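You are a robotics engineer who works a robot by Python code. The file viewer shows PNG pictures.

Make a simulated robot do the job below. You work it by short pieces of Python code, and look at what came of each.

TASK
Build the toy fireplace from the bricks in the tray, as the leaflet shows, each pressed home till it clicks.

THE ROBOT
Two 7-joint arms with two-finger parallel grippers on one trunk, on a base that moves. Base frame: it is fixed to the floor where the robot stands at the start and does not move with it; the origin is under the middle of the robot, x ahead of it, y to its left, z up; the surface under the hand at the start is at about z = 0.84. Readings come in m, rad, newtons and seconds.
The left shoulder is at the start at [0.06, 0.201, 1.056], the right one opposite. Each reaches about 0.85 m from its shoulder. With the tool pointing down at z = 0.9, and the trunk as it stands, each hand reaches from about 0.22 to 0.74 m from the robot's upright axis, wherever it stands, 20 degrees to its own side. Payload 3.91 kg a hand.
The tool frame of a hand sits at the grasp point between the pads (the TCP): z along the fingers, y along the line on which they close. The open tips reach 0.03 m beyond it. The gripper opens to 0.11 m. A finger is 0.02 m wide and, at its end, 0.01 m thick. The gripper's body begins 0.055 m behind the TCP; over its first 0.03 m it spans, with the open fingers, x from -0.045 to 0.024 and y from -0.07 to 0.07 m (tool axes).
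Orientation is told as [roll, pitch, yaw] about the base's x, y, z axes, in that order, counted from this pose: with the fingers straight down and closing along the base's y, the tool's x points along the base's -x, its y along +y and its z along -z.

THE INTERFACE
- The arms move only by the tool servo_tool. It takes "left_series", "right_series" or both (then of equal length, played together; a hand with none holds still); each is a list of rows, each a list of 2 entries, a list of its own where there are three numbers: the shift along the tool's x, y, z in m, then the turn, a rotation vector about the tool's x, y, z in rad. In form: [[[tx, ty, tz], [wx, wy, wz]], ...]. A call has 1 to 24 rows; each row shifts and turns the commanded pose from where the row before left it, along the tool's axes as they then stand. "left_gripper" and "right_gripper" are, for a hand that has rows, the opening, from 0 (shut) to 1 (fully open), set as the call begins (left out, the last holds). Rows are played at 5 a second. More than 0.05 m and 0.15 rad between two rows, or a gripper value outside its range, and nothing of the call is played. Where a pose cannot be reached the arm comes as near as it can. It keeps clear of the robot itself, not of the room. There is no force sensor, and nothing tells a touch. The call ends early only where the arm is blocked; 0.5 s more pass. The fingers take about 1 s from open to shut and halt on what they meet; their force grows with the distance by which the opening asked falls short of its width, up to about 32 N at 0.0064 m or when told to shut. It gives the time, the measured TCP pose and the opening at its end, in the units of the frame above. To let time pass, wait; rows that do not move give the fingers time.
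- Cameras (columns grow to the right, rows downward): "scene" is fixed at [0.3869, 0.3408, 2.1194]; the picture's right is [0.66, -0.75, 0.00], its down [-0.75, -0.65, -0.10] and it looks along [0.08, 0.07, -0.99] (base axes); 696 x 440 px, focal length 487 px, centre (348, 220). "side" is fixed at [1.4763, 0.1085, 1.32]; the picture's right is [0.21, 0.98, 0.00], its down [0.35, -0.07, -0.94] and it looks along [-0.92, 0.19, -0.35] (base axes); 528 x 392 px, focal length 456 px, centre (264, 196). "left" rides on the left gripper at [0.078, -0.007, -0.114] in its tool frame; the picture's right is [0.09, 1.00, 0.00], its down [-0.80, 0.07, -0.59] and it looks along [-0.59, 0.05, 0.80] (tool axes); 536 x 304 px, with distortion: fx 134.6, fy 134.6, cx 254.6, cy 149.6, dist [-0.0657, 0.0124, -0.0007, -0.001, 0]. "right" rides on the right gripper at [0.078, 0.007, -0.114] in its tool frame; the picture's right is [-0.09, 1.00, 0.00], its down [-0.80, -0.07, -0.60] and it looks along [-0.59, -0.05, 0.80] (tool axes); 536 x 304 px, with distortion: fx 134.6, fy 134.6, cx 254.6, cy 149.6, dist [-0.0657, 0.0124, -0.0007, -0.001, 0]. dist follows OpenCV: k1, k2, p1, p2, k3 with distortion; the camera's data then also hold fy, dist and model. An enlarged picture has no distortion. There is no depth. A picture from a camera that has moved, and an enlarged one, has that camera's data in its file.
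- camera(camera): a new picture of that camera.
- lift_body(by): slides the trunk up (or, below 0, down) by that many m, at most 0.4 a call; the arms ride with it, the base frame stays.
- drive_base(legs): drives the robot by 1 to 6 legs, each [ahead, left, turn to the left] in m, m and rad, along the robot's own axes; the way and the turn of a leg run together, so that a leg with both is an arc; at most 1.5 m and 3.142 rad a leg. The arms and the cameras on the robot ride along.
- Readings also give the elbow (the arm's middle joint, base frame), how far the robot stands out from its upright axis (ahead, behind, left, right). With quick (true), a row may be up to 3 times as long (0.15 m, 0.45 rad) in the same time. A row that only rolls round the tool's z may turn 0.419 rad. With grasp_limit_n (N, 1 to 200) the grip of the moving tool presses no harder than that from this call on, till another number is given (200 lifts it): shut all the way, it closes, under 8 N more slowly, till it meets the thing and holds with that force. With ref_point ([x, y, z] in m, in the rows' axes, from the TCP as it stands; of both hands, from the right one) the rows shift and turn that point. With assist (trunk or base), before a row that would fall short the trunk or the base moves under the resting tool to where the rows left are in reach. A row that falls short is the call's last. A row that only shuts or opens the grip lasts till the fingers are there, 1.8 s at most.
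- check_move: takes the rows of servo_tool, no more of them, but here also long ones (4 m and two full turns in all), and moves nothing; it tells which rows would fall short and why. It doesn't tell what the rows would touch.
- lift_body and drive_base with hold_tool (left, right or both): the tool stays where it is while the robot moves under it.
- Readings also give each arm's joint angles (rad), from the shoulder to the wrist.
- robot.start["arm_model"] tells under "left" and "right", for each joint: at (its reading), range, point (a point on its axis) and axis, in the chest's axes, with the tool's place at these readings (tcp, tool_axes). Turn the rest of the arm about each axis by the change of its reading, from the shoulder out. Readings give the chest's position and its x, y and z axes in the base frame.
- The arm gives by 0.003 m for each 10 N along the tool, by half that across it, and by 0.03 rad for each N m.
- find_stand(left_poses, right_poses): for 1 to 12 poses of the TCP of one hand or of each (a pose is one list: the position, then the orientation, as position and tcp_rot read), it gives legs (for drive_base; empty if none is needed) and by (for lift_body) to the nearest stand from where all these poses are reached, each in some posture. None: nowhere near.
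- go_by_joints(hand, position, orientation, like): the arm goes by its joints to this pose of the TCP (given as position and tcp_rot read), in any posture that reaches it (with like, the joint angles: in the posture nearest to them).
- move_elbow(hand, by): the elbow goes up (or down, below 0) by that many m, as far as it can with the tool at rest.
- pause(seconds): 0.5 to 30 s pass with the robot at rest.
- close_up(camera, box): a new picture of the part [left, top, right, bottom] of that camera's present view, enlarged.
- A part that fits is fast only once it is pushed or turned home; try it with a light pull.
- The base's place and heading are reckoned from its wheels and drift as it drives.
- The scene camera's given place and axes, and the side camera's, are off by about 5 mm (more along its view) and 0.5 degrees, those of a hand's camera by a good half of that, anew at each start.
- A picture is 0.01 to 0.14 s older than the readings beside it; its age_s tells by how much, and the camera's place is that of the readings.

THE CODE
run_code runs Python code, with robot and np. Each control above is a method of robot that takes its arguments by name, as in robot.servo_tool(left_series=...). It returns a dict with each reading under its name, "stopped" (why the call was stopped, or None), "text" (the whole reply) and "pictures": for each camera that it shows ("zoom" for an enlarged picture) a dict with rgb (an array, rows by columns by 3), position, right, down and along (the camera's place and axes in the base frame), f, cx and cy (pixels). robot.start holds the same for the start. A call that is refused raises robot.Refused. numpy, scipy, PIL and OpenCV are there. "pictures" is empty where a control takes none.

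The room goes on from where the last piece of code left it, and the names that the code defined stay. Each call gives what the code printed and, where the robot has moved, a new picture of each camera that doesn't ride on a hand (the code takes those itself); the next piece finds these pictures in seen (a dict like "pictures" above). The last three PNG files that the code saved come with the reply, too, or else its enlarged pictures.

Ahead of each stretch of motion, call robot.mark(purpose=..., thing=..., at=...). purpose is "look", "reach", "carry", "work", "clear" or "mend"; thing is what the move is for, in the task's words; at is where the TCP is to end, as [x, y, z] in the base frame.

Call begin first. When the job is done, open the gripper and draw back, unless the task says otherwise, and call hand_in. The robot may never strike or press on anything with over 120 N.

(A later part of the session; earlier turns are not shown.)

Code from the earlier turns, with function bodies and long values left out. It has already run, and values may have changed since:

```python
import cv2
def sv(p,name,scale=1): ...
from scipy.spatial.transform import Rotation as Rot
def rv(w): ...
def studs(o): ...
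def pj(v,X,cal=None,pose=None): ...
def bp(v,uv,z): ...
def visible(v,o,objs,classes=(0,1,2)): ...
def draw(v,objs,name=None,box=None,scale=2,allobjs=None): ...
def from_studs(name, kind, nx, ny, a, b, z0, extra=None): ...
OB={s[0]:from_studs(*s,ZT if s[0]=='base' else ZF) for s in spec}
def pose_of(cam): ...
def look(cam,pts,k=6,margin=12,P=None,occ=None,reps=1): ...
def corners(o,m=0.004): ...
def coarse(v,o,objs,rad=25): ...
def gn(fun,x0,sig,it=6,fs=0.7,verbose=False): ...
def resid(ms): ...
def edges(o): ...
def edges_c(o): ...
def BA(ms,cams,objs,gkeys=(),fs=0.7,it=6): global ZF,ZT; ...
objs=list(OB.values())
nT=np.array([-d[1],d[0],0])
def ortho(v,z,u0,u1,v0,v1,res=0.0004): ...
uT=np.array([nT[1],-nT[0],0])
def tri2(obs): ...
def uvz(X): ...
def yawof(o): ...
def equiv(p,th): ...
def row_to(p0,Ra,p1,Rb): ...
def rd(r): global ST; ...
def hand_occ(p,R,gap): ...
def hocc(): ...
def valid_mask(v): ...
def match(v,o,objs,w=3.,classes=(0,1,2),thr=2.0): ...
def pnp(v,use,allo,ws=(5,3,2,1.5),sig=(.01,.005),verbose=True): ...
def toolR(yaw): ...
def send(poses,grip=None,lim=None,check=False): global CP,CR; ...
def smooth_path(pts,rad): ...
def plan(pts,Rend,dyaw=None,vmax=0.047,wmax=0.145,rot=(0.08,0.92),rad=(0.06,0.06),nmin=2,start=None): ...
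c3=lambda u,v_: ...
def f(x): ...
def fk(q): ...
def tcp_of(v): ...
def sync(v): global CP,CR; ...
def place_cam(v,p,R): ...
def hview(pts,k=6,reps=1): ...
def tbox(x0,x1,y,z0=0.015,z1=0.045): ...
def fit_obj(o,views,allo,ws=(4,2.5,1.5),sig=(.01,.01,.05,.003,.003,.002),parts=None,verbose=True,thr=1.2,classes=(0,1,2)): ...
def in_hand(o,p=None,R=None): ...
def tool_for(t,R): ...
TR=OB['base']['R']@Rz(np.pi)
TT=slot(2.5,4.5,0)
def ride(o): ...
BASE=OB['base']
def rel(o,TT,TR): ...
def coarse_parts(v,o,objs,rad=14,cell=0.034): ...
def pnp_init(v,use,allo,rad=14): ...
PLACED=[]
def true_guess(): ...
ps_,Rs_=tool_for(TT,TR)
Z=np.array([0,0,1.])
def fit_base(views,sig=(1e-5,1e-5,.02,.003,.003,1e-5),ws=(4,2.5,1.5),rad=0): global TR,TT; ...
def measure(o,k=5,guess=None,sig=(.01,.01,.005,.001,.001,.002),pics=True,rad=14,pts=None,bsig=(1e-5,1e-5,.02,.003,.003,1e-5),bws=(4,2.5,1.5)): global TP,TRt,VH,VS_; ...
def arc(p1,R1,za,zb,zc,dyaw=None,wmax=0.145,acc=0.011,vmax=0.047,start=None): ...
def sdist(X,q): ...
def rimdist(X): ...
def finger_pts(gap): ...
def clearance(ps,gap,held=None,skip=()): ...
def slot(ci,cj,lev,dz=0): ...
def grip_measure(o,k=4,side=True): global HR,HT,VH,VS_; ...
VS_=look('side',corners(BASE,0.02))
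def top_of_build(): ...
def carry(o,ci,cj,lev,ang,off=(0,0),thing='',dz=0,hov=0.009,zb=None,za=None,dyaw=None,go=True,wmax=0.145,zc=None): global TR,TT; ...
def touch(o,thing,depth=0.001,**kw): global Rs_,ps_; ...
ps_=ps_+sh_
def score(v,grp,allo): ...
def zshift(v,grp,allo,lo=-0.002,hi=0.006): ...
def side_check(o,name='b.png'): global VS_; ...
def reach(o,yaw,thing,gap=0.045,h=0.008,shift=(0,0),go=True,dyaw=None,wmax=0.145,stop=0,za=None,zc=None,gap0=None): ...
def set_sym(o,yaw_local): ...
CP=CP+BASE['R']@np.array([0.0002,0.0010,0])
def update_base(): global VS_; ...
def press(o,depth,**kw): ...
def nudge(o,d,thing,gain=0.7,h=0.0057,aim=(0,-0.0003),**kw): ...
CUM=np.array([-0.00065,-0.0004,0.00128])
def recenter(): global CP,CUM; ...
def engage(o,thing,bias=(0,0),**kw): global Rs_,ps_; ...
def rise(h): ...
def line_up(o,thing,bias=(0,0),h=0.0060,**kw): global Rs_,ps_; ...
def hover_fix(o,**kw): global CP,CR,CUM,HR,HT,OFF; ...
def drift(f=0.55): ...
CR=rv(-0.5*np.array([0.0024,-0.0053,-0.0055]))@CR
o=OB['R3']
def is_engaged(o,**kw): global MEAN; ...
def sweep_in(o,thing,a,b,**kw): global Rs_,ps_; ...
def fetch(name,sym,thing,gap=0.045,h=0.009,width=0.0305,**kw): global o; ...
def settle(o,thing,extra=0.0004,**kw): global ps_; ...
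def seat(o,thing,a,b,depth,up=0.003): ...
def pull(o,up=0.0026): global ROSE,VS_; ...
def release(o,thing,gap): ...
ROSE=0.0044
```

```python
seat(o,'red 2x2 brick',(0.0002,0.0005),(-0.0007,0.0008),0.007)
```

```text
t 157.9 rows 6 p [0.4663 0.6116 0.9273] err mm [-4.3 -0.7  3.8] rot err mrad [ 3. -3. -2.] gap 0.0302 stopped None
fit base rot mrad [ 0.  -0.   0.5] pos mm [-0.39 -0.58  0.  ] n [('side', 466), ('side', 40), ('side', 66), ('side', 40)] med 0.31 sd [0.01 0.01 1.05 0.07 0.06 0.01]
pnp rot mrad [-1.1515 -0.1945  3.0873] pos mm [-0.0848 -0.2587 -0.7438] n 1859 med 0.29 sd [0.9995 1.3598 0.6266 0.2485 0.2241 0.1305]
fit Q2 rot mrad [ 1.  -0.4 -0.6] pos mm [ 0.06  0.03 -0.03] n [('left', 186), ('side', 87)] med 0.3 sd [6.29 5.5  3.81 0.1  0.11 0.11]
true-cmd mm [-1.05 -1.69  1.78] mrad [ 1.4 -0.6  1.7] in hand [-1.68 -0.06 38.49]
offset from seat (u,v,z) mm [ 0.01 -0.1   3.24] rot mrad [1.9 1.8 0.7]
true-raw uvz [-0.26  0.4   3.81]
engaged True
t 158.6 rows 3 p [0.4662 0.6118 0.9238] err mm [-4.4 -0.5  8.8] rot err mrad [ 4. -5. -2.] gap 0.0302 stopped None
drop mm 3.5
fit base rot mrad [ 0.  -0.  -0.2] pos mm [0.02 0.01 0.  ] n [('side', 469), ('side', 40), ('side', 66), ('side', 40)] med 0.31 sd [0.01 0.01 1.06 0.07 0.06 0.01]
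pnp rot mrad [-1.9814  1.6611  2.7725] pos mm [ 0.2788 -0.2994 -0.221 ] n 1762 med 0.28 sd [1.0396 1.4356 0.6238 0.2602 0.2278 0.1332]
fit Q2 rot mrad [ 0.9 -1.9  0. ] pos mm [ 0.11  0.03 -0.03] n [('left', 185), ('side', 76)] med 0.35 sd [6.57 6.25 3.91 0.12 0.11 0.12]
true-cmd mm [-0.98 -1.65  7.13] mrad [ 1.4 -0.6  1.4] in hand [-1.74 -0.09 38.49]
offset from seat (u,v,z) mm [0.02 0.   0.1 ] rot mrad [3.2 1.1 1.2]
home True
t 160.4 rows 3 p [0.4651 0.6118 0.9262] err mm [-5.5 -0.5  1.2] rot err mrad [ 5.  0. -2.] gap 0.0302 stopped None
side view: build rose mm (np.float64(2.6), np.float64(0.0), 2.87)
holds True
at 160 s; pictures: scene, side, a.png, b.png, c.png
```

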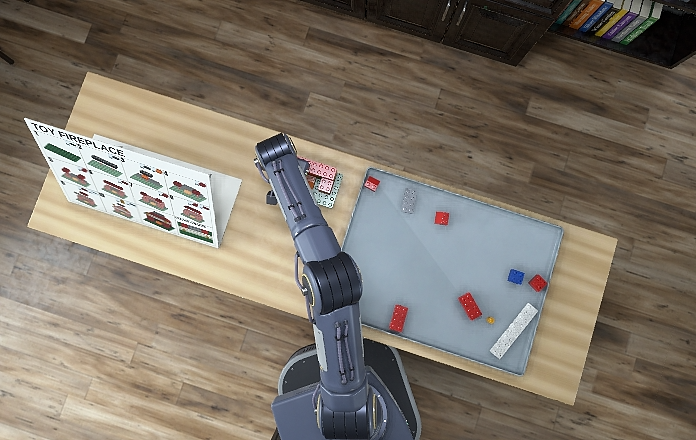

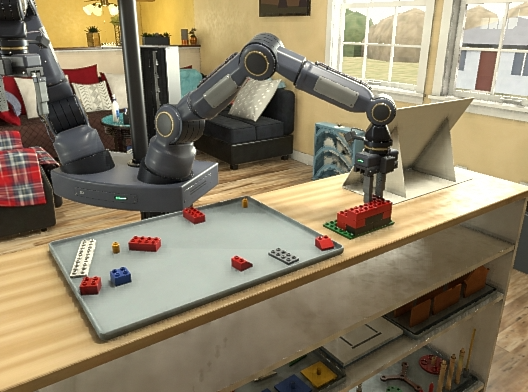

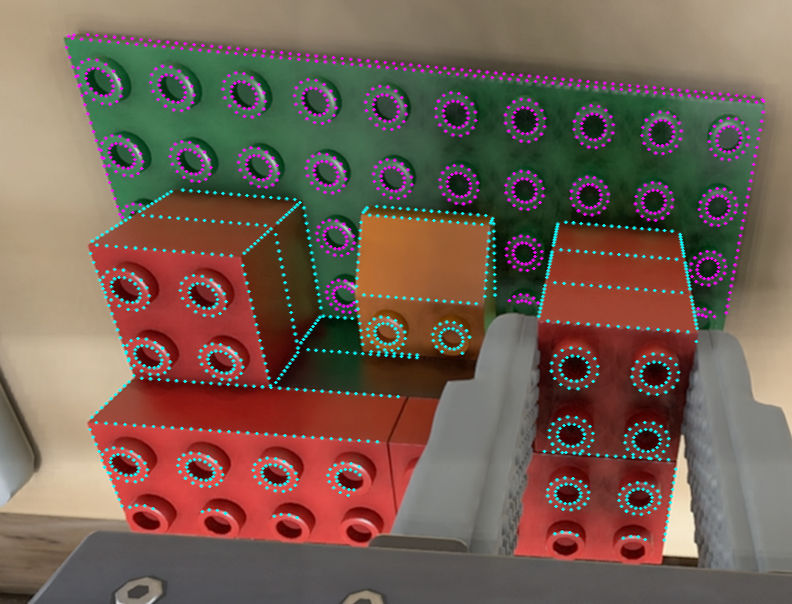

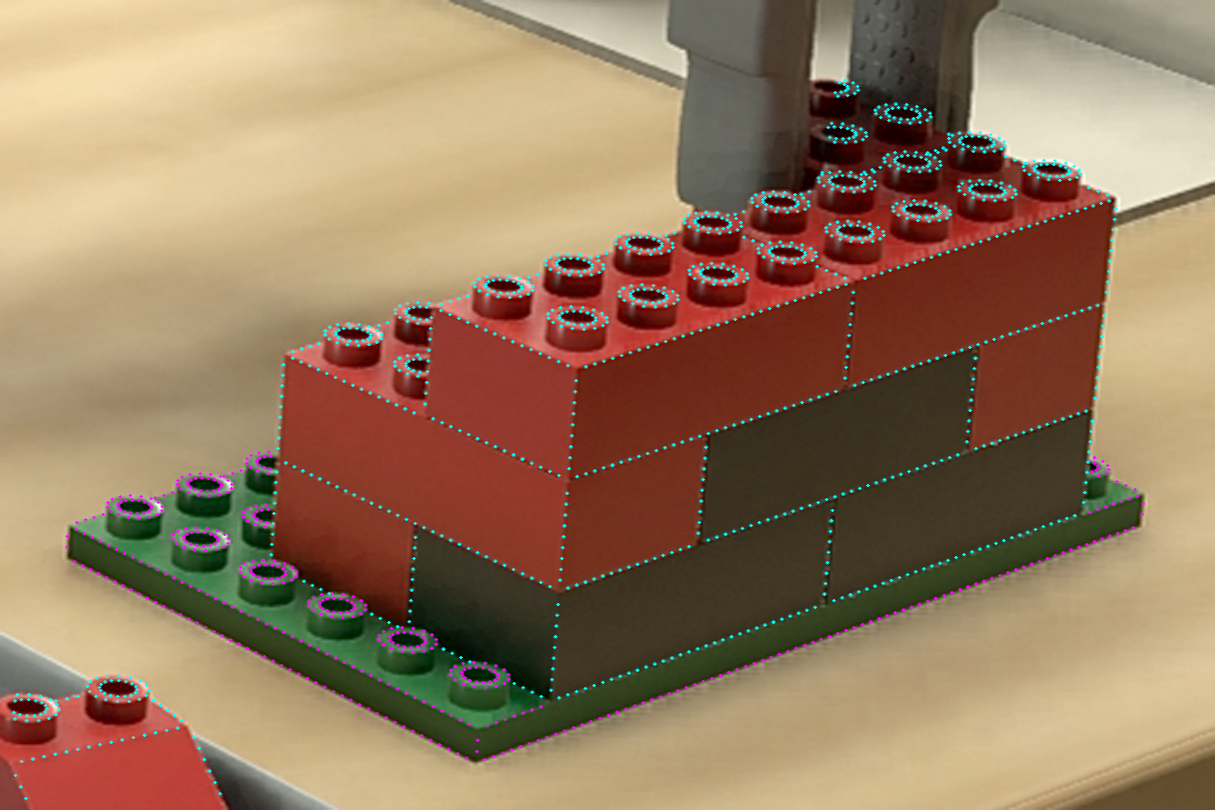

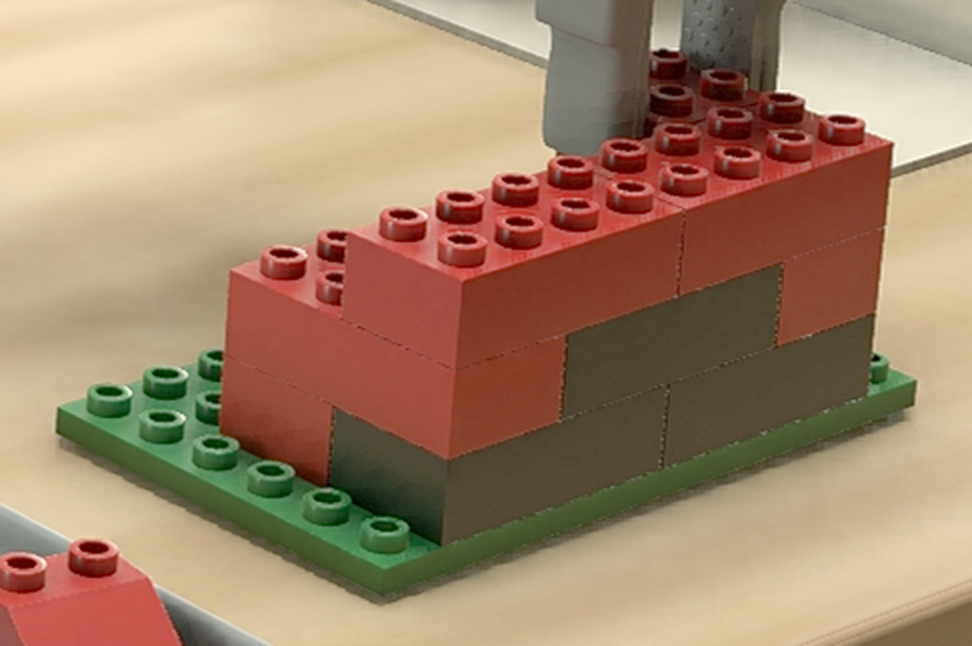

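```python
def tray_fix(o,k=3.5,rad=14,m=0.11):
    """on the way in: true tool pose from the loose bricks around"""
    global VH,CP,CR,CUM
    loose=[q for q in objs if q is not BASE and not any(q is p for p in PLACED) and np.linalg.norm(q['t']-o['t'])<m]
    P=pose_of('left'); VH=look('left',np.vstack([corners(q,0.008) for q in loose]+[tbox(-0.02,0.03,0.045)]),k=k,P=P); place_cam(VH,CP,CR)
    print(pnp_init(VH,loose,objs,rad)); pnp(VH,loose,objs,ws=(2.5,2,1.5),sig=(.004,.004))
    p,R=tcp_of(VH); print('true-cmd mm',np.round((p-CP)*1e3,2),'mrad',np.round(Rot.from_matrix(R@CR.T).as_rotvec()*1e3,1),'read-true',np.round((ST['p']-p)*1e3,1))
    CUM=CUM+p-CP; CP=p; CR=rv(0.45*Rot.from_matrix(R@CR.T).as_rotvec())@CR
    im=draw(VH,objs,None,scale=1.5); sv((255*(im/255.)**0.8).astype(np.uint8),'a.png')
release(o,'red 2x2 brick',0.043); recenter()
o=OB['Q3']; set_sym(o,np.pi)
tgt,Rg=reach(o,yawof(o),'red 2x2 brick',gap=0.041,h=0.0095,shift=(-0.0025,0),stop=0.024)
tray_fix(o)
print(clearance([(tgt+Z*0.01,Rg),(tgt,Rg)],0.041),clearance([(tgt+Z*0.01,Rg),(tgt,Rg)],0.041,skip=[o]))
```

```text
t 161.3 rows 2 p [0.4647 0.6109 0.9234] err mm [-5.9 -1.4  2. ] rot err mrad [ 1. -1. -1.] gap 0.0302 stopped None
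t 162.3 rows 1 p [0.4654 0.611  0.9223] err mm [-5.2 -1.3  0.9] rot err mrad [ 2. -0. -2.] gap 0.0435 stopped None
20 yaw 84.8 Q2:4 Q2:7 Q2:16 Q2:24 R4:33 R4:40 R4:61 rim:78 GP:80 S2:73 S2:68 S2:70 S2:88 B:92 B:70 B:64 B:52 Q3:34 Q3:18 Q3:13
every row is in reach
t 167.2 rows 20 p [ 0.6741 -0.0498  0.908 ] err mm [-5.   1.  -0.2] rot err mrad [-1. -3. -1.] gap 0.0412 stopped None
q [-0.162  0.956 -0.597  1.1    0.152  1.103  1.752]
[('Q3', (-11, 5)), ('B', (-9, 4))]
pnp rot mrad [-1.2284  0.404  -0.9391] pos mm [-3.8822 -1.4274 -0.8336] n 315 med 0.23 sd [3.2617 3.7254 2.1806 0.6371 0.475  0.6472]
true-cmd mm [-3.85 -1.57 -0.93] mrad [-1.2  0.4 -0.9] read-true [-1.2  2.6  0.7]
Q3:5 rim:4 rim:8 rim:4
at 167 s; pictures: scene, side, a.png
```

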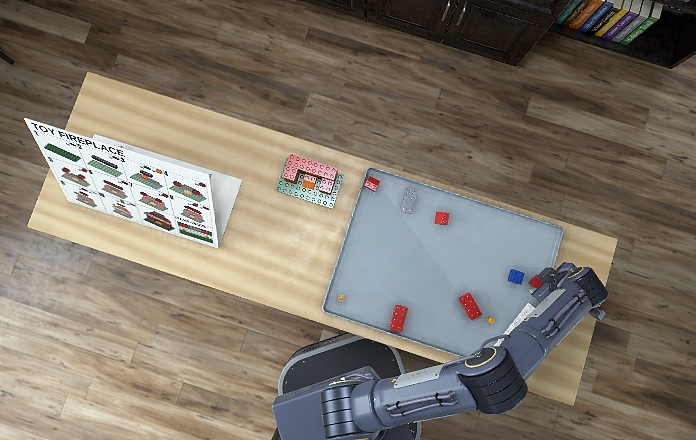

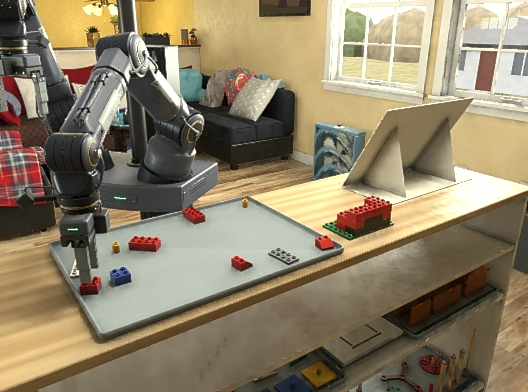

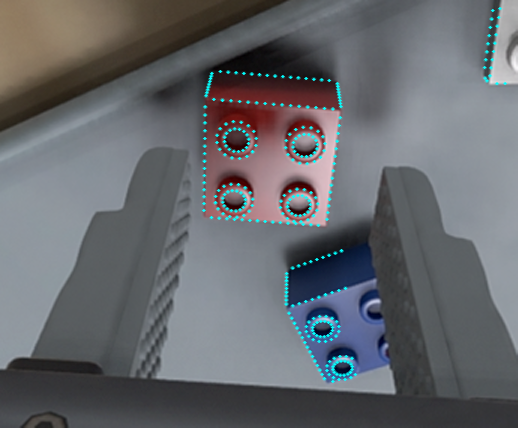

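```python
def descend(tgt,Rg,grip=None):
    d=CP-tgt; dl=d*[1,1,0]
    send([(tgt+dl*0.25+Z*d[2]*0.88,Rg),(tgt+Z*d[2]*0.6,Rg),(tgt+Z*d[2]*0.3,Rg),(tgt+Z*d[2]*0.08,Rg),(tgt,Rg)],grip=grip)
descend(tgt,Rg)
send([(CP,CR)],grip=0); grip_measure(o,k=5); update_base(); assert abs(ST['gap']-0.0305)<0.0015
recenter()
carry(o,7.5,2.5,2,np.pi/2,off=(0,-0.006),thing='red 2x2 brick',hov=0.009)
d,w=hover_fix(o)
d,w=line_up(o,'red 2x2 brick',bias=(0.0006,-0.0005))
```

```text
t 168.6 rows 5 p [ 0.6756 -0.0471  0.8875] err mm [-3.5  3.7  3.3] rot err mrad [-1. -3. -1.] gap 0.0412 stopped None
t 169.4 rows 1 p [ 0.6782 -0.0479  0.8873] err mm [-0.9  2.9  3.1] rot err mrad [ 0. -7. -4.] gap 0.0305 stopped None
coarse [ 0 -7] [ 1.2 -0.1  1. ]
fit Q3 rot mrad [-0.3 -0.  -2.1] pos mm [ 0.03  0.09 -0.5 ] n [('left', 191)] med 0.36 sd [3.56 3.74 5.43 0.08 0.25 0.44]
in hand [ 3.62 -0.08 41.02] [0.  0.3 2.1]
fit base rot mrad [ 0. -0. -2.] pos mm [-0.08  0.09  0.  ] n [('side', 470), ('side', 40), ('side', 66), ('side', 40)] med 0.3 sd [0.01 0.01 0.98 0.07 0.06 0.01]
base [0.4899 0.567  0.8388] -66.61
20 yaw [ 0.  -0.  23.5] rim:2 rim:5 rim:27 B:41 B:59 B:66 B:82 S2:91 S2:73 S2:69 S2:72 GP:80 S1:81 S1:74 R4:47 R4:27 R4:18 R4:8 R4:6 R3:5
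every row is in reach
t 173.9 rows 20 p [0.5034 0.523  0.9332] err mm [-3.3  1.  -0.4] rot err mrad [ 3. -7. -5.] gap 0.0305 stopped None
q [ 0.997  0.496 -0.529  1.286  0.227  1.066 -0.569]
fit base rot mrad [ 0.  -0.  -0.3] pos mm [-0.01 -0.03  0.  ] n [('side', 469), ('side', 40), ('side', 66), ('side', 40)] med 0.31 sd [0.01 0.01 0.98 0.07 0.06 0.01]
pnp rot mrad [ 0.7469 -4.4795 -4.1029] pos mm [-0.6479  0.8328 -1.6683] n 1946 med 0.31 sd [1.1167 1.0406 0.6283 0.2216 0.2288 0.123 ]
fit Q3 rot mrad [ 2.4  2.9 -0.4] pos mm [ 0.05 -0.   -0.15] n [('left', 190), ('side', 100)] med 0.31 sd [5.91 5.74 3.55 0.1  0.09 0.11]
true-cmd mm [ 0.01  0.63 -1.32] mrad [ 0.7 -4.5 -4.1] in hand [ 3.59 -0.07 41.17]
offset from seat (u,v,z) mm [-0.57 -5.49  7.51] rot mrad [ 2.7  2.3 -4.3]
true-raw uvz [-1.09  0.26 -0.12]
t 174.7 rows 3 p [0.5091 0.5248 0.9326] err mm [-2.7  0.7  1.9] rot err mrad [ 5. -1. -6.] gap 0.0305 stopped None
fit base rot mrad [ 0. -0.  0.] pos mm [-0.  0.  0.] n [('side', 469), ('side', 40), ('side', 66), ('side', 40)] med 0.31 sd [0.01 0.01 0.99 0.07 0.06 0.01]
pnp rot mrad [ 3.4319 -1.2902 -3.6213] pos mm [ 0.556  -0.4648  1.3412] n 2021 med 0.32 sd [1.1228 1.0115 0.6086 0.2153 0.2267 0.1202]
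fit Q3 rot mrad [-0.2  4.3 -0.4] pos mm [-0.13  0.01  0.1 ] n [('left', 185), ('side', 93)] med 0.28 sd [6.08 5.64 3.52 0.1  0.09 0.11]
true-cmd mm [ 0.84 -0.34  1.56] mrad [ 3.4 -1.3 -3.6] in hand [ 3.74  0.   41.07]
offset from seat (u,v,z) mm [0.62 0.17 7.66] rot mrad [-1.4  4.2 -4.1]
true-raw uvz [-0.45  0.9   1.44]
at 175 s; pictures: scene, side, a.png, b.png
```

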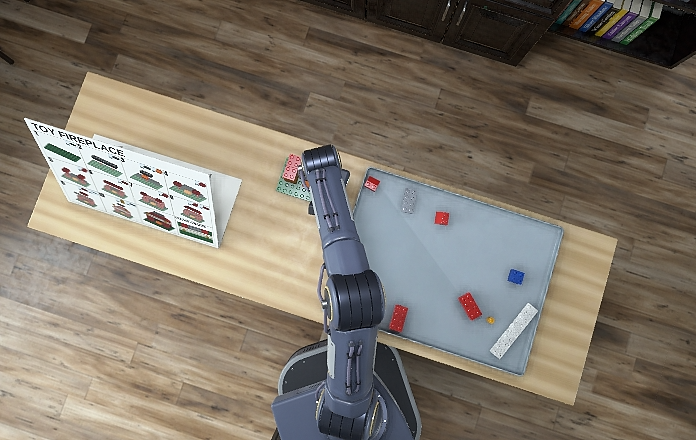

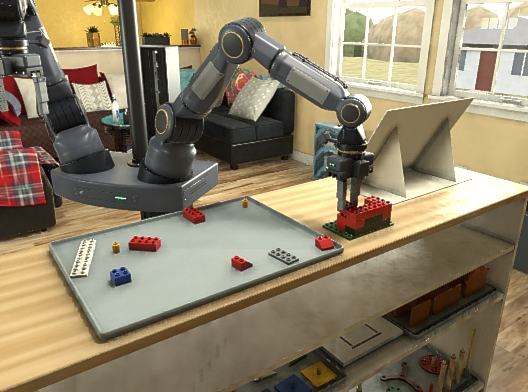

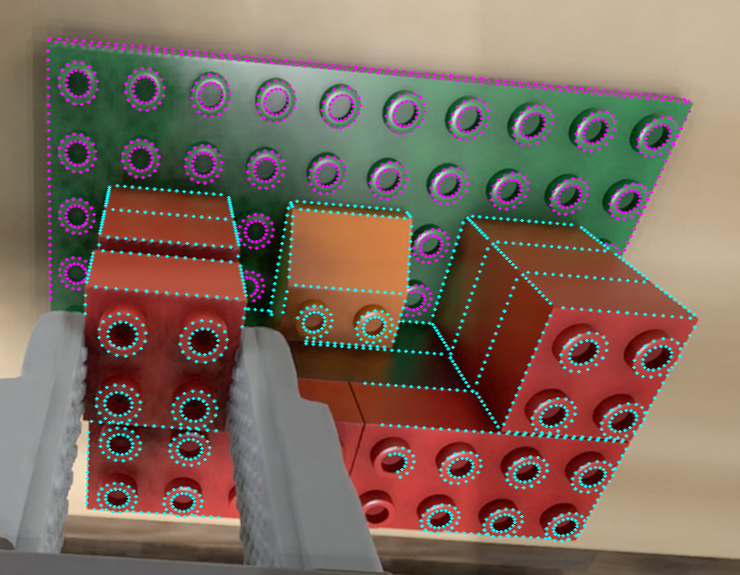

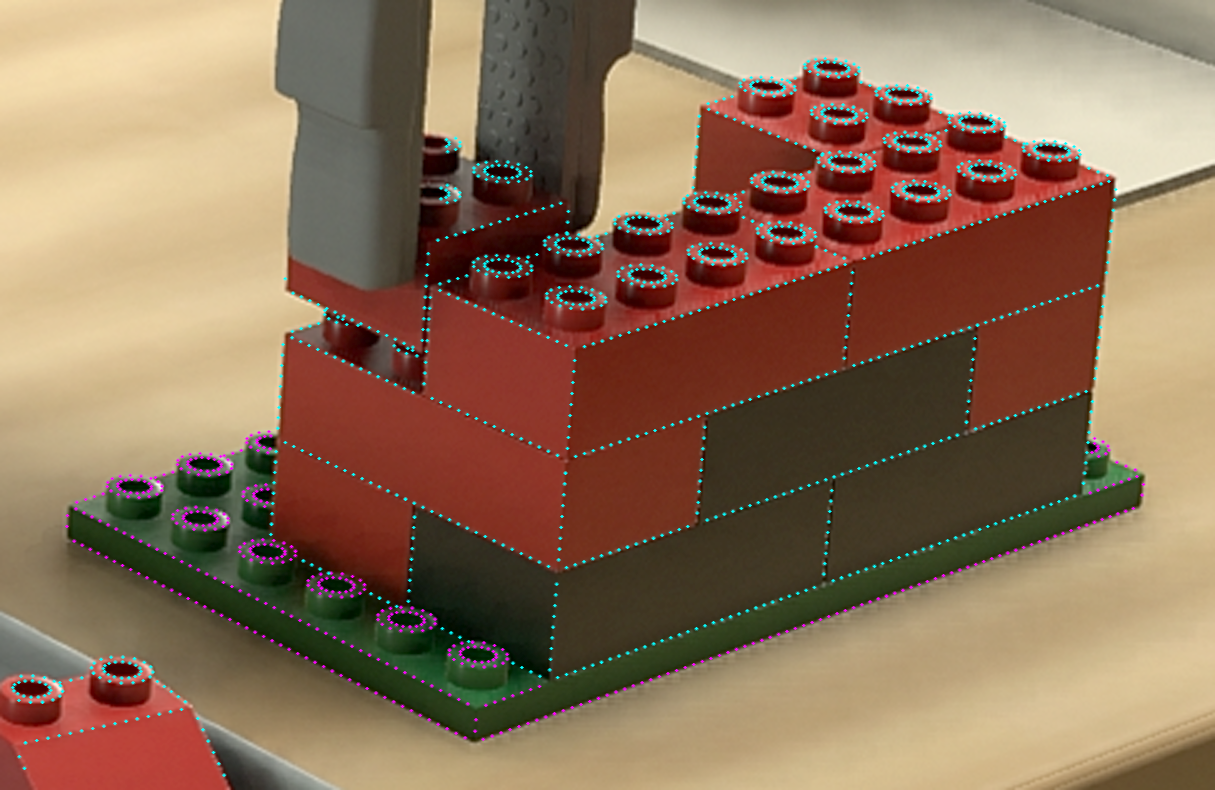

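```python
seat(o,'red 2x2 brick',(0.0005,0.0005),(-0.0006,0.0007),0.007)
```

```text
t 175.9 rows 5 p [0.5082 0.5269 0.9302] err mm [-4.3  1.6  4.1] rot err mrad [1. 0. 3.] gap 0.0305 stopped None
fit base rot mrad [ 0.  -0.   3.3] pos mm [-0.49  1.41  0.  ] n [('side', 471), ('side', 40), ('side', 66), ('side', 40)] med 0.32 sd [0.01 0.01 0.99 0.07 0.06 0.01]
pnp rot mrad [ 1.3311  2.4803 -2.3856] pos mm [ 0.2011 -0.0522 -1.7003] n 2007 med 0.32 sd [1.0691 0.9932 0.6026 0.2075 0.2112 0.116 ]
fit Q3 rot mrad [ 2.1 -1.  -0. ] pos mm [ 0.1   0.05 -0.12] n [('left', 187), ('side', 88)] med 0.29 sd [6.37 5.49 3.75 0.09 0.1  0.11]
true-cmd mm [-0.76  0.55  1.93] mrad [0.4 2.6 3.5] in hand [ 3.62  0.03 41.19]
offset from seat (u,v,z) mm [ 0.01 -0.01  3.32] rot mrad [-0.4  2.9  0.2]
true-raw uvz [-1.26  0.42  3.37]
engaged True
t 176.6 rows 3 p [0.5088 0.5265 0.9247] err mm [-3.7  1.2  7.1] rot err mrad [1. 0. 3.] gap 0.0305 stopped None
drop mm 5.5
fit base rot mrad [ 0.  -0.   0.4] pos mm [0.08 0.23 0.  ] n [('side', 472), ('side', 40), ('side', 66), ('side', 40)] med 0.32 sd [0.01 0.01 1.   0.07 0.06 0.01]
pnp rot mrad [ 1.6587  1.8106 -1.4229] pos mm [-0.3088  0.561   0.3787] n 1966 med 0.3 sd [1.0835 0.9786 0.5996 0.2019 0.2113 0.1151]
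fit Q3 rot mrad [ 0.8 -1.1 -0. ] pos mm [0.03 0.03 0.04] n [('left', 188), ('side', 69)] med 0.3 sd [6.76 6.12 3.87 0.11 0.11 0.13]
true-cmd mm [-0.63  0.87  7.06] mrad [0.7 1.9 4.5] in hand [ 3.69  0.02 41.03]
offset from seat (u,v,z) mm [-0.04  0.01  0.11] rot mrad [-0.1  1.8  0.8]
home True
t 177.6 rows 3 p [0.509  0.5267 0.929 ] err mm [-3.5  1.4  1.4] rot err mrad [0. 2. 3.] gap 0.0305 stopped None
side view: build rose mm (np.float64(2.4), np.float64(0.2), 2.82)
holds True
at 178 s; pictures: scene, side, a.png, b.png, c.png
```

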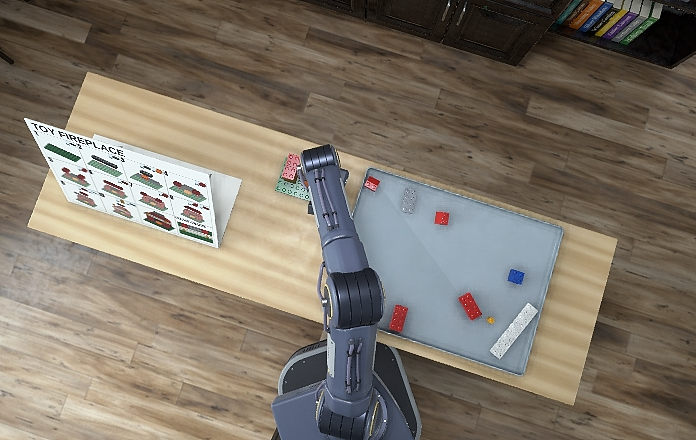

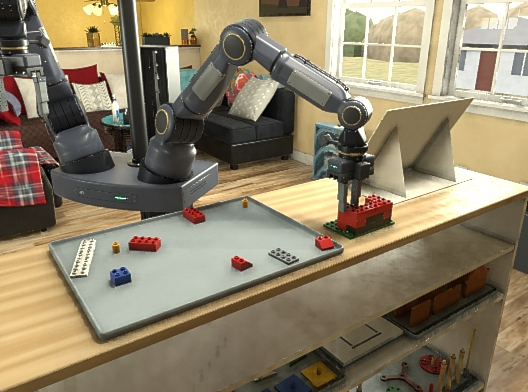

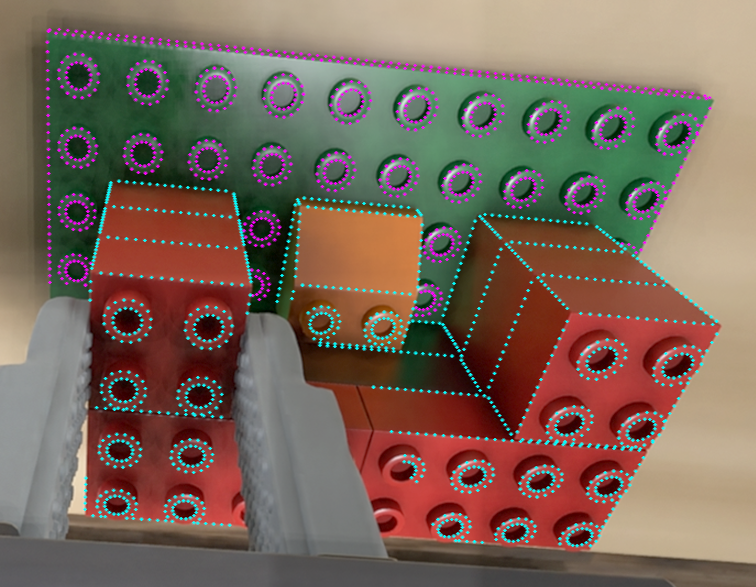

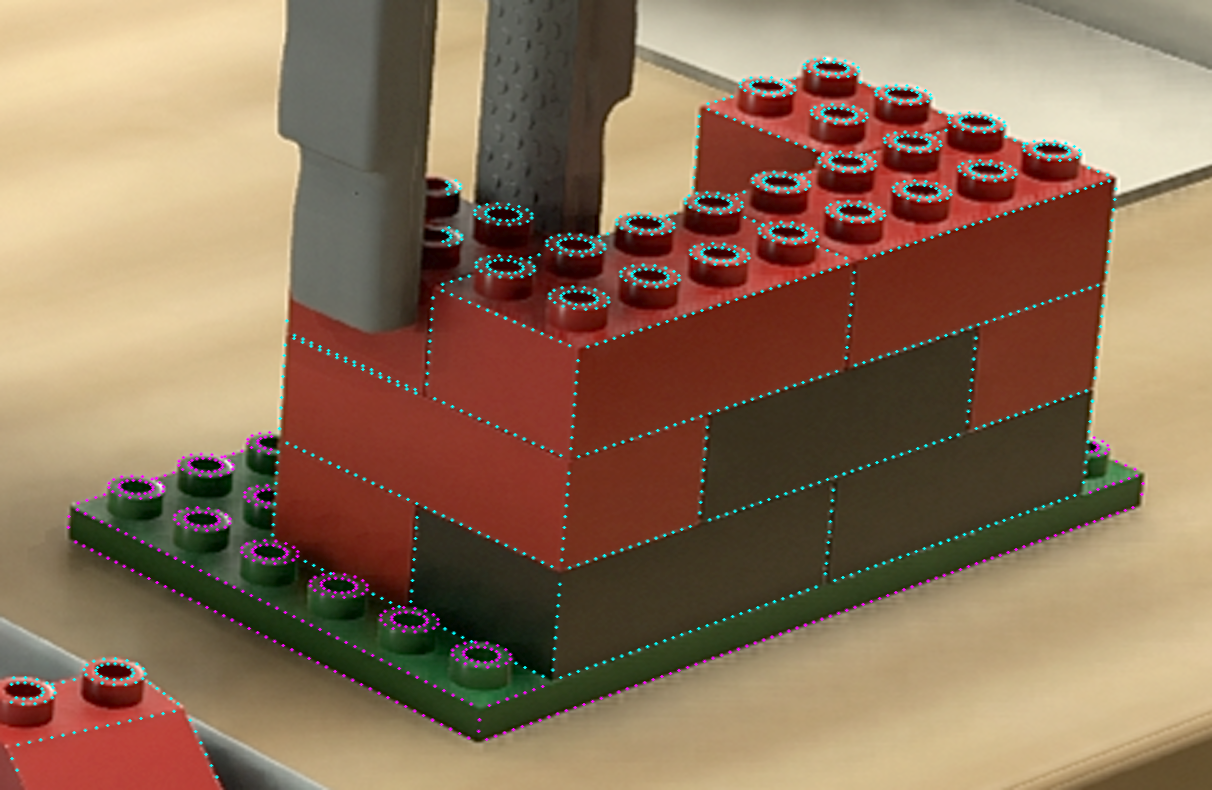

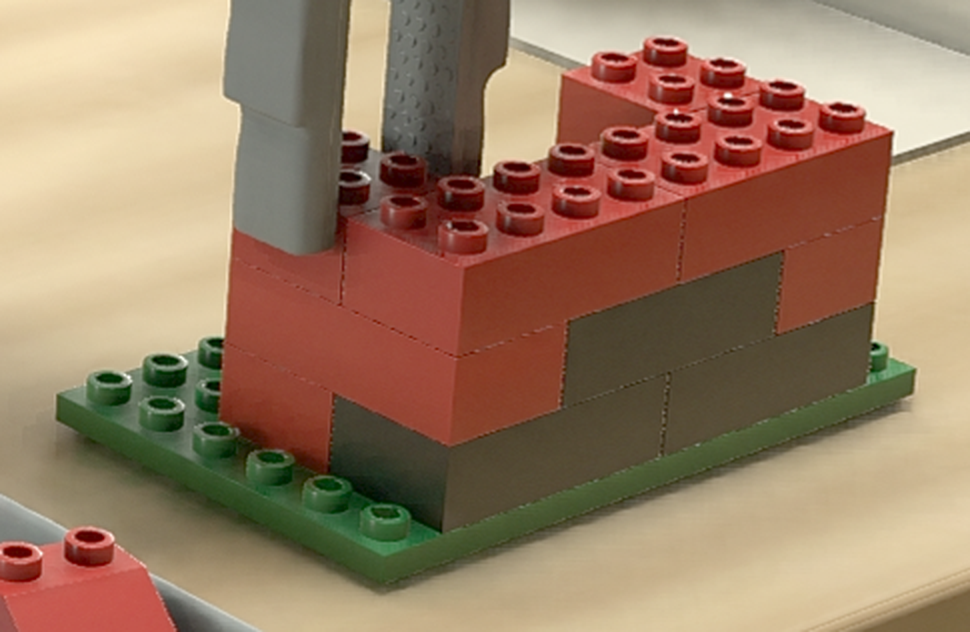

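```python
release(o,'red 2x2 brick',0.043); recenter()
o=OB['S1']
tgt,Rg=reach(o,yawof(o),'red slope',gap=0.042,h=0.0135,shift=(0.0015,0),stop=0.019)
tray_fix(o,k=4,m=0.13)
vs=look('side',np.vstack([corners(o,0.03),tbox(-0.02,0.02,0.035,0,0.03)]),occ=hand_occ(CP,CR,ST['gap']))
im=cv2.resize(vs['rgb'],None,fx=4,fy=4,interpolation=cv2.INTER_CUBIC)
for z,col in((0.855,(255,0,0)),(0.857,(0,255,0)),(0.859,(0,0,255))):
    for vv in np.arange(0.66,0.755,0.004):
        q=(pj(vs,uT*(-0.192)+nT*vv+Z*z)+0.5)*4; cv2.circle(im,(int(q[0]),int(q[1])),2,col,-1)
    for uu in np.arange(-0.185,-0.12,0.004):
        q=(pj(vs,uT*uu+nT*0.7615+Z*z)+0.5)*4; cv2.circle(im,(int(q[0]),int(q[1])),2,col,-1)
sv(im,'b.png')
```

```text
t 178.3 rows 2 p [0.5093 0.5263 0.9269] err mm [-3.2  1.   2.7] rot err mrad [2. 1. 3.] gap 0.0305 stopped None
t 179.1 rows 1 p [0.5092 0.5279 0.9245] err mm [-3.3  2.6  0.3] rot err mrad [1. 3. 3.] gap 0.0431 stopped None
8 yaw 13.0 R4:3 R4:7 Q3:19 Q3:26 R4:42 S1:31 S1:17 S1:12
every row is in reach
t 181.2 rows 8 p [0.5905 0.4421 0.9071] err mm [-4.   3.1 -0.1] rot err mrad [2. 0. 6.] gap 0.0425 stopped None
q [ 0.806  0.592 -0.473  1.239  0.141  1.037 -0.456]
[('S1', (-6, 3)), ('GP', (-6, 1))]
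pnp rot mrad [-1.0321 -0.8156  4.3444] pos mm [-1.0596  1.5256 -0.7026] n 533 med 0.21 sd [2.9215 2.5911 1.4719 0.4323 0.5984 0.3963]
true-cmd mm [-1.07  1.74 -0.67] mrad [-1.  -0.8  4.3] read-true [-3.   1.4  0.6]
at 181 s; pictures: scene, side, a.png, b.png
```

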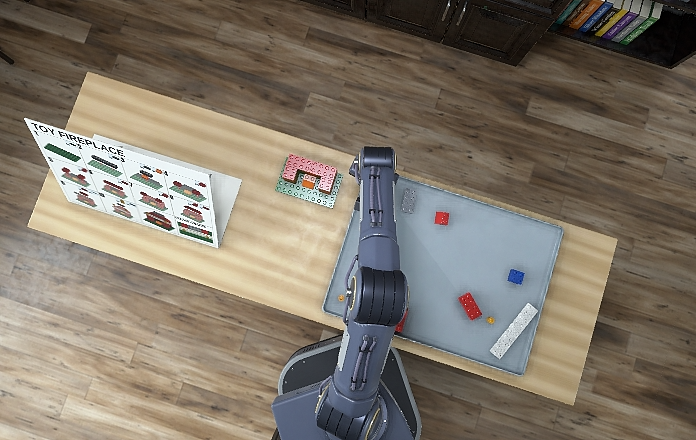

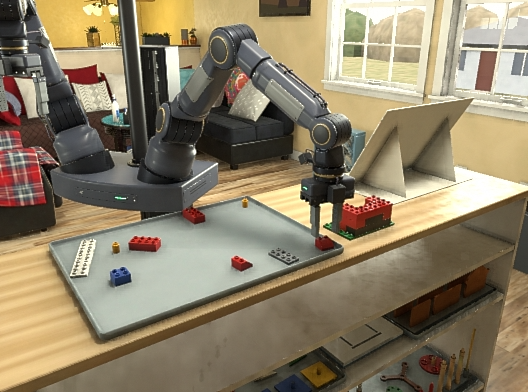

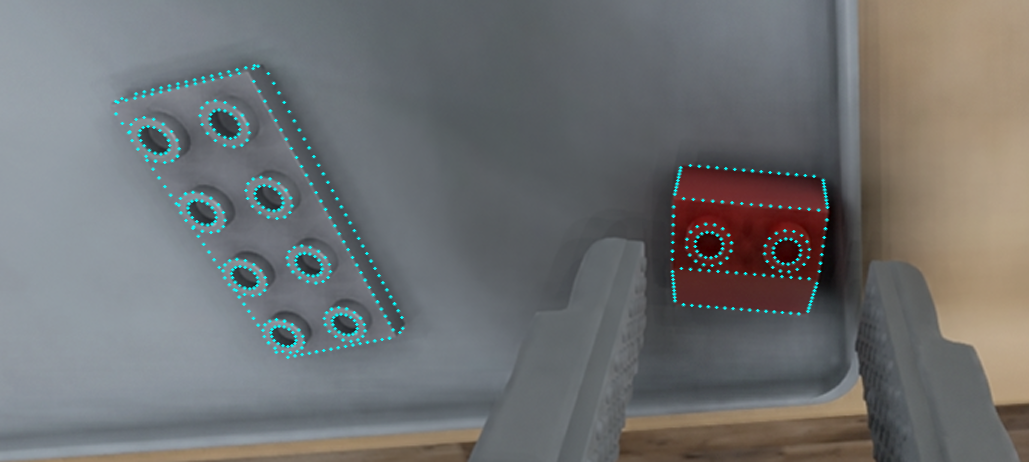

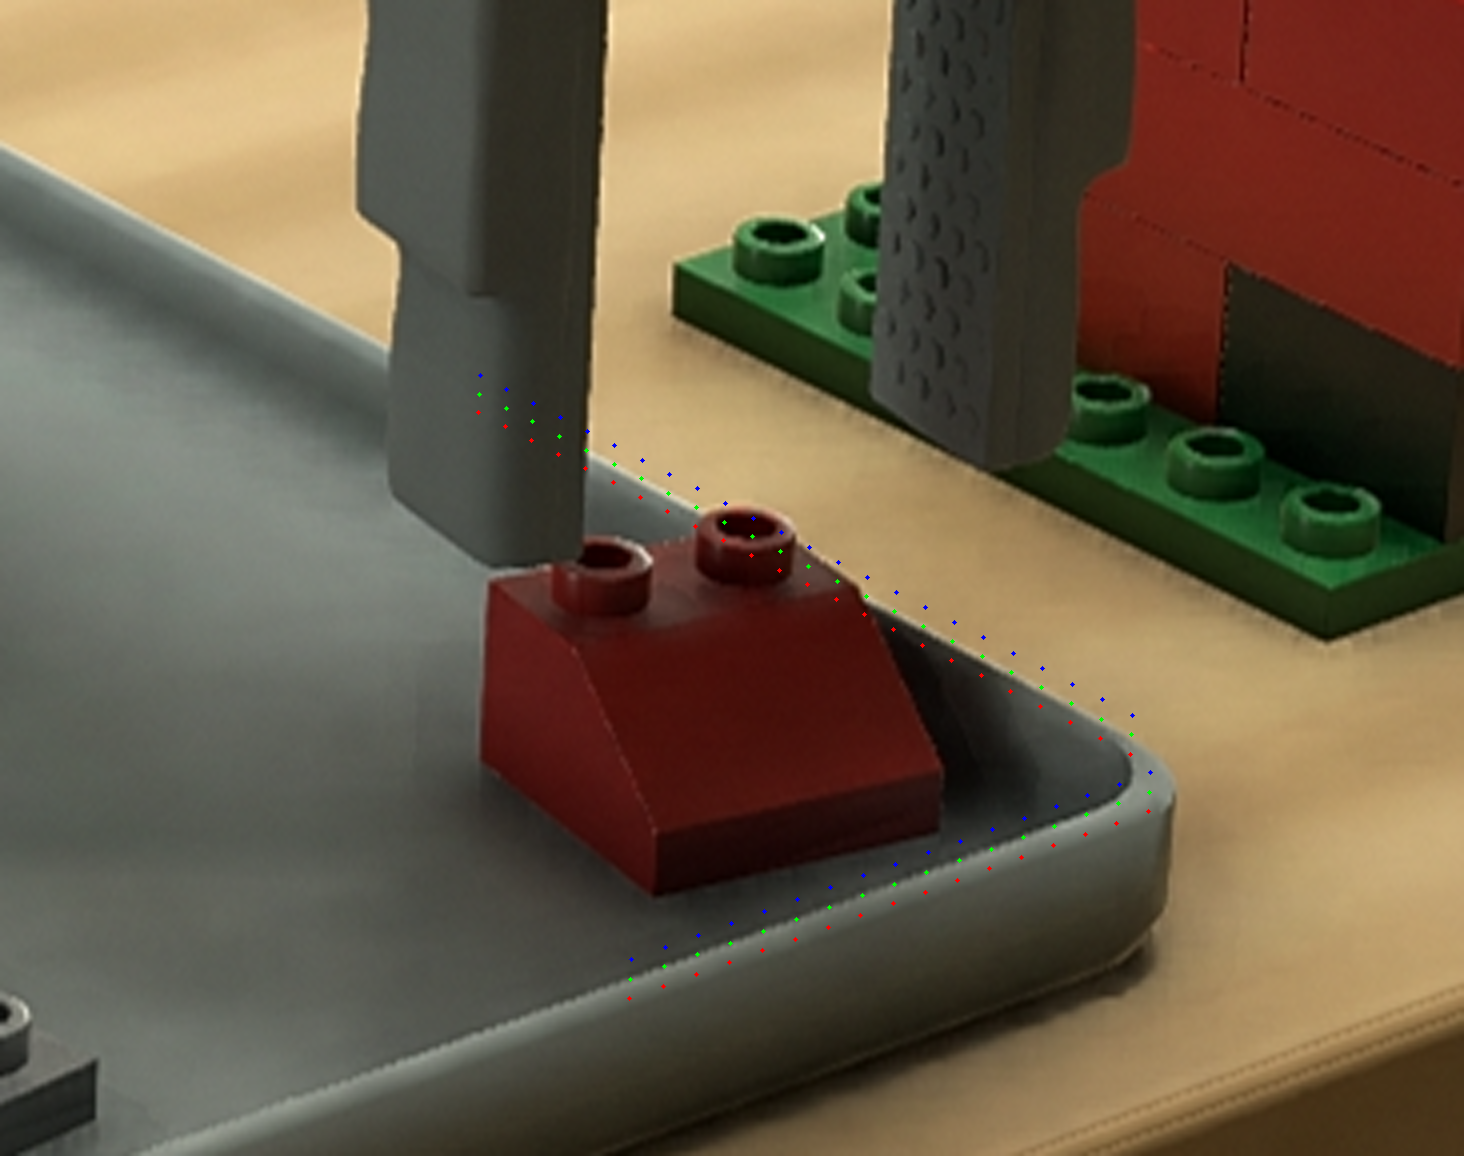

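```python
tgt=tgt-Z*0.0005+Rg@np.array([0,-0.0008,0])
descend(tgt,Rg)
tray_fix(o,k=4,m=0.13); print('tips z',CP[2]-0.03,'brick in tool',in_hand(o)[0]*1e3)
vs=look('side',np.vstack([corners(o,0.03),tbox(-0.02,0.02,0.035,0,0.03)])); sv(vs,'b.png',3)
```

```text
t 182.8 rows 5 p [0.5919 0.4386 0.8911] err mm [-2.8  0.4  3.4] rot err mrad [-0.  1. -4.] gap 0.0425 stopped None
[('S1', (3, -4)), ('GP', (6, -4))]
pnp rot mrad [ 0.7427 -0.3017 -2.3592] pos mm [ 0.6478 -0.7458  1.7711] n 530 med 0.22 sd [2.7663 2.4409 1.4641 0.3731 0.5383 0.3368]
true-cmd mm [ 0.74 -0.84  1.81] mrad [ 0.7 -0.3 -2.4] read-true [-3.6  1.3  1.6]
tips z 0.859525688500071 brick in tool [-0.9581  1.7749 44.813 ]
at 183 s; pictures: scene, side, a.png, b.png
```

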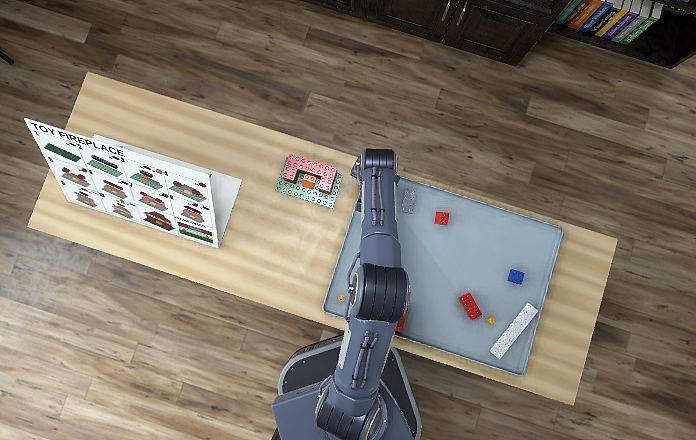

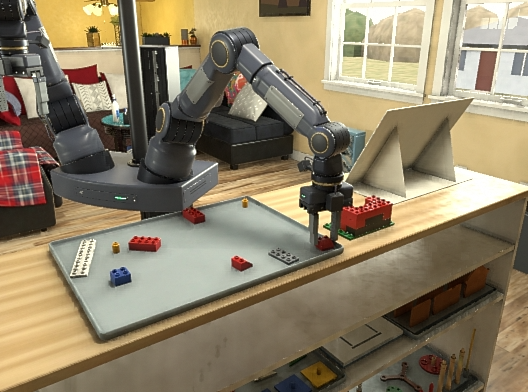

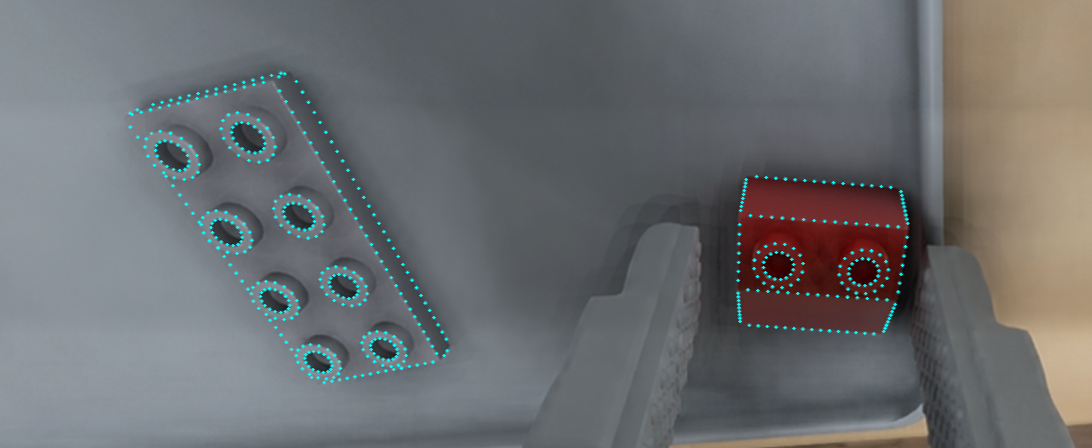

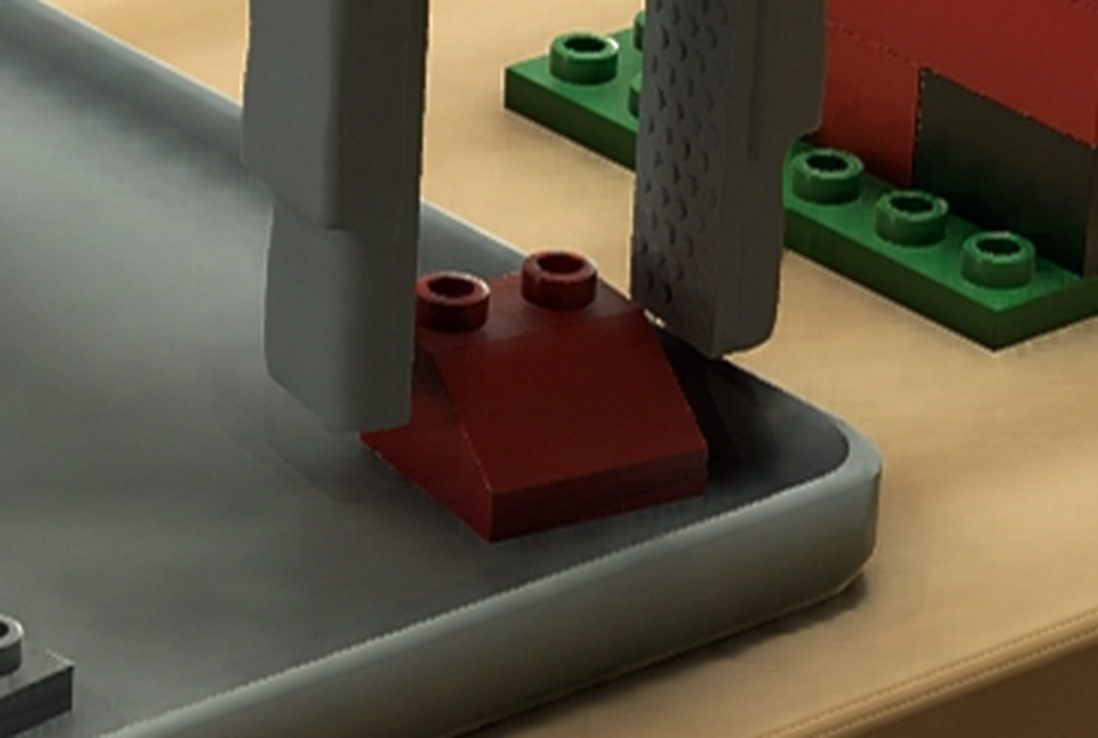

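```python
t2=CP-Z*0.0018+CR@np.array([0.0015,0.0005,0])
send([(t2,CR),(t2,CR)])
tray_fix(o,k=4,m=0.13); print('tips z',CP[2]-0.03,'brick in tool',in_hand(o)[0]*1e3)
if CP[2]-0.03<0.8588:
    send([(CP,CR)],grip=0); grip_measure(o,k=6); update_base()
vs=look('side',np.vstack([corners(o,0.03),tbox(-0.02,0.02,0.035,0,0.03)])); sv(vs,'b.png',3)
```

```text
t 183.3 rows 2 p [0.5887 0.438  0.8903] err mm [-5.2  0.5  2.6] rot err mrad [-1.  1. -3.] gap 0.0425 stopped None
[('S1', (0, 4)), ('GP', (1, 3))]
pnp rot mrad [ 0.665   0.3122 -1.1486] pos mm [-0.9125 -0.3429 -0.295 ] n 536 med 0.19 sd [2.6799 2.4162 1.4652 0.3666 0.5225 0.3338]
true-cmd mm [-0.92 -0.36 -0.3 ] mrad [ 0.7  0.3 -1.1] read-true [-4.3  0.9  2.9]
tips z 0.8574228861609089 brick in tool [-3.4368  1.404  42.7108]
t 184.3 rows 1 p [0.5891 0.4382 0.8901] err mm [-3.9  1.1  2.7] rot err mrad [-2.  4. -4.] gap 0.0305 stopped None
coarse [0 1] [-0.2  0.  -0.1]
fit S1 rot mrad [ 0.1 -0.  -2.1] pos mm [-0.25 -0.17  0.36] n [('left', 139)] med 0.41 sd [3.77 3.18 6.87 0.27 0.13 0.5 ]
in hand [-3.31 -0.05 42.23] [0.6 0.1 0.6]
fit base rot mrad [ 0. -0. -0.] pos mm [ 0.86 -0.32  0.  ] n [('side', 263), ('side', 40), ('side', 66), ('side', 40)] med 0.32 sd [0.01 0.01 1.12 0.08 0.07 0.01]
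base [0.4898 0.5682 0.8388] -66.42
at 184 s; pictures: scene, side, a.png, b.png
```

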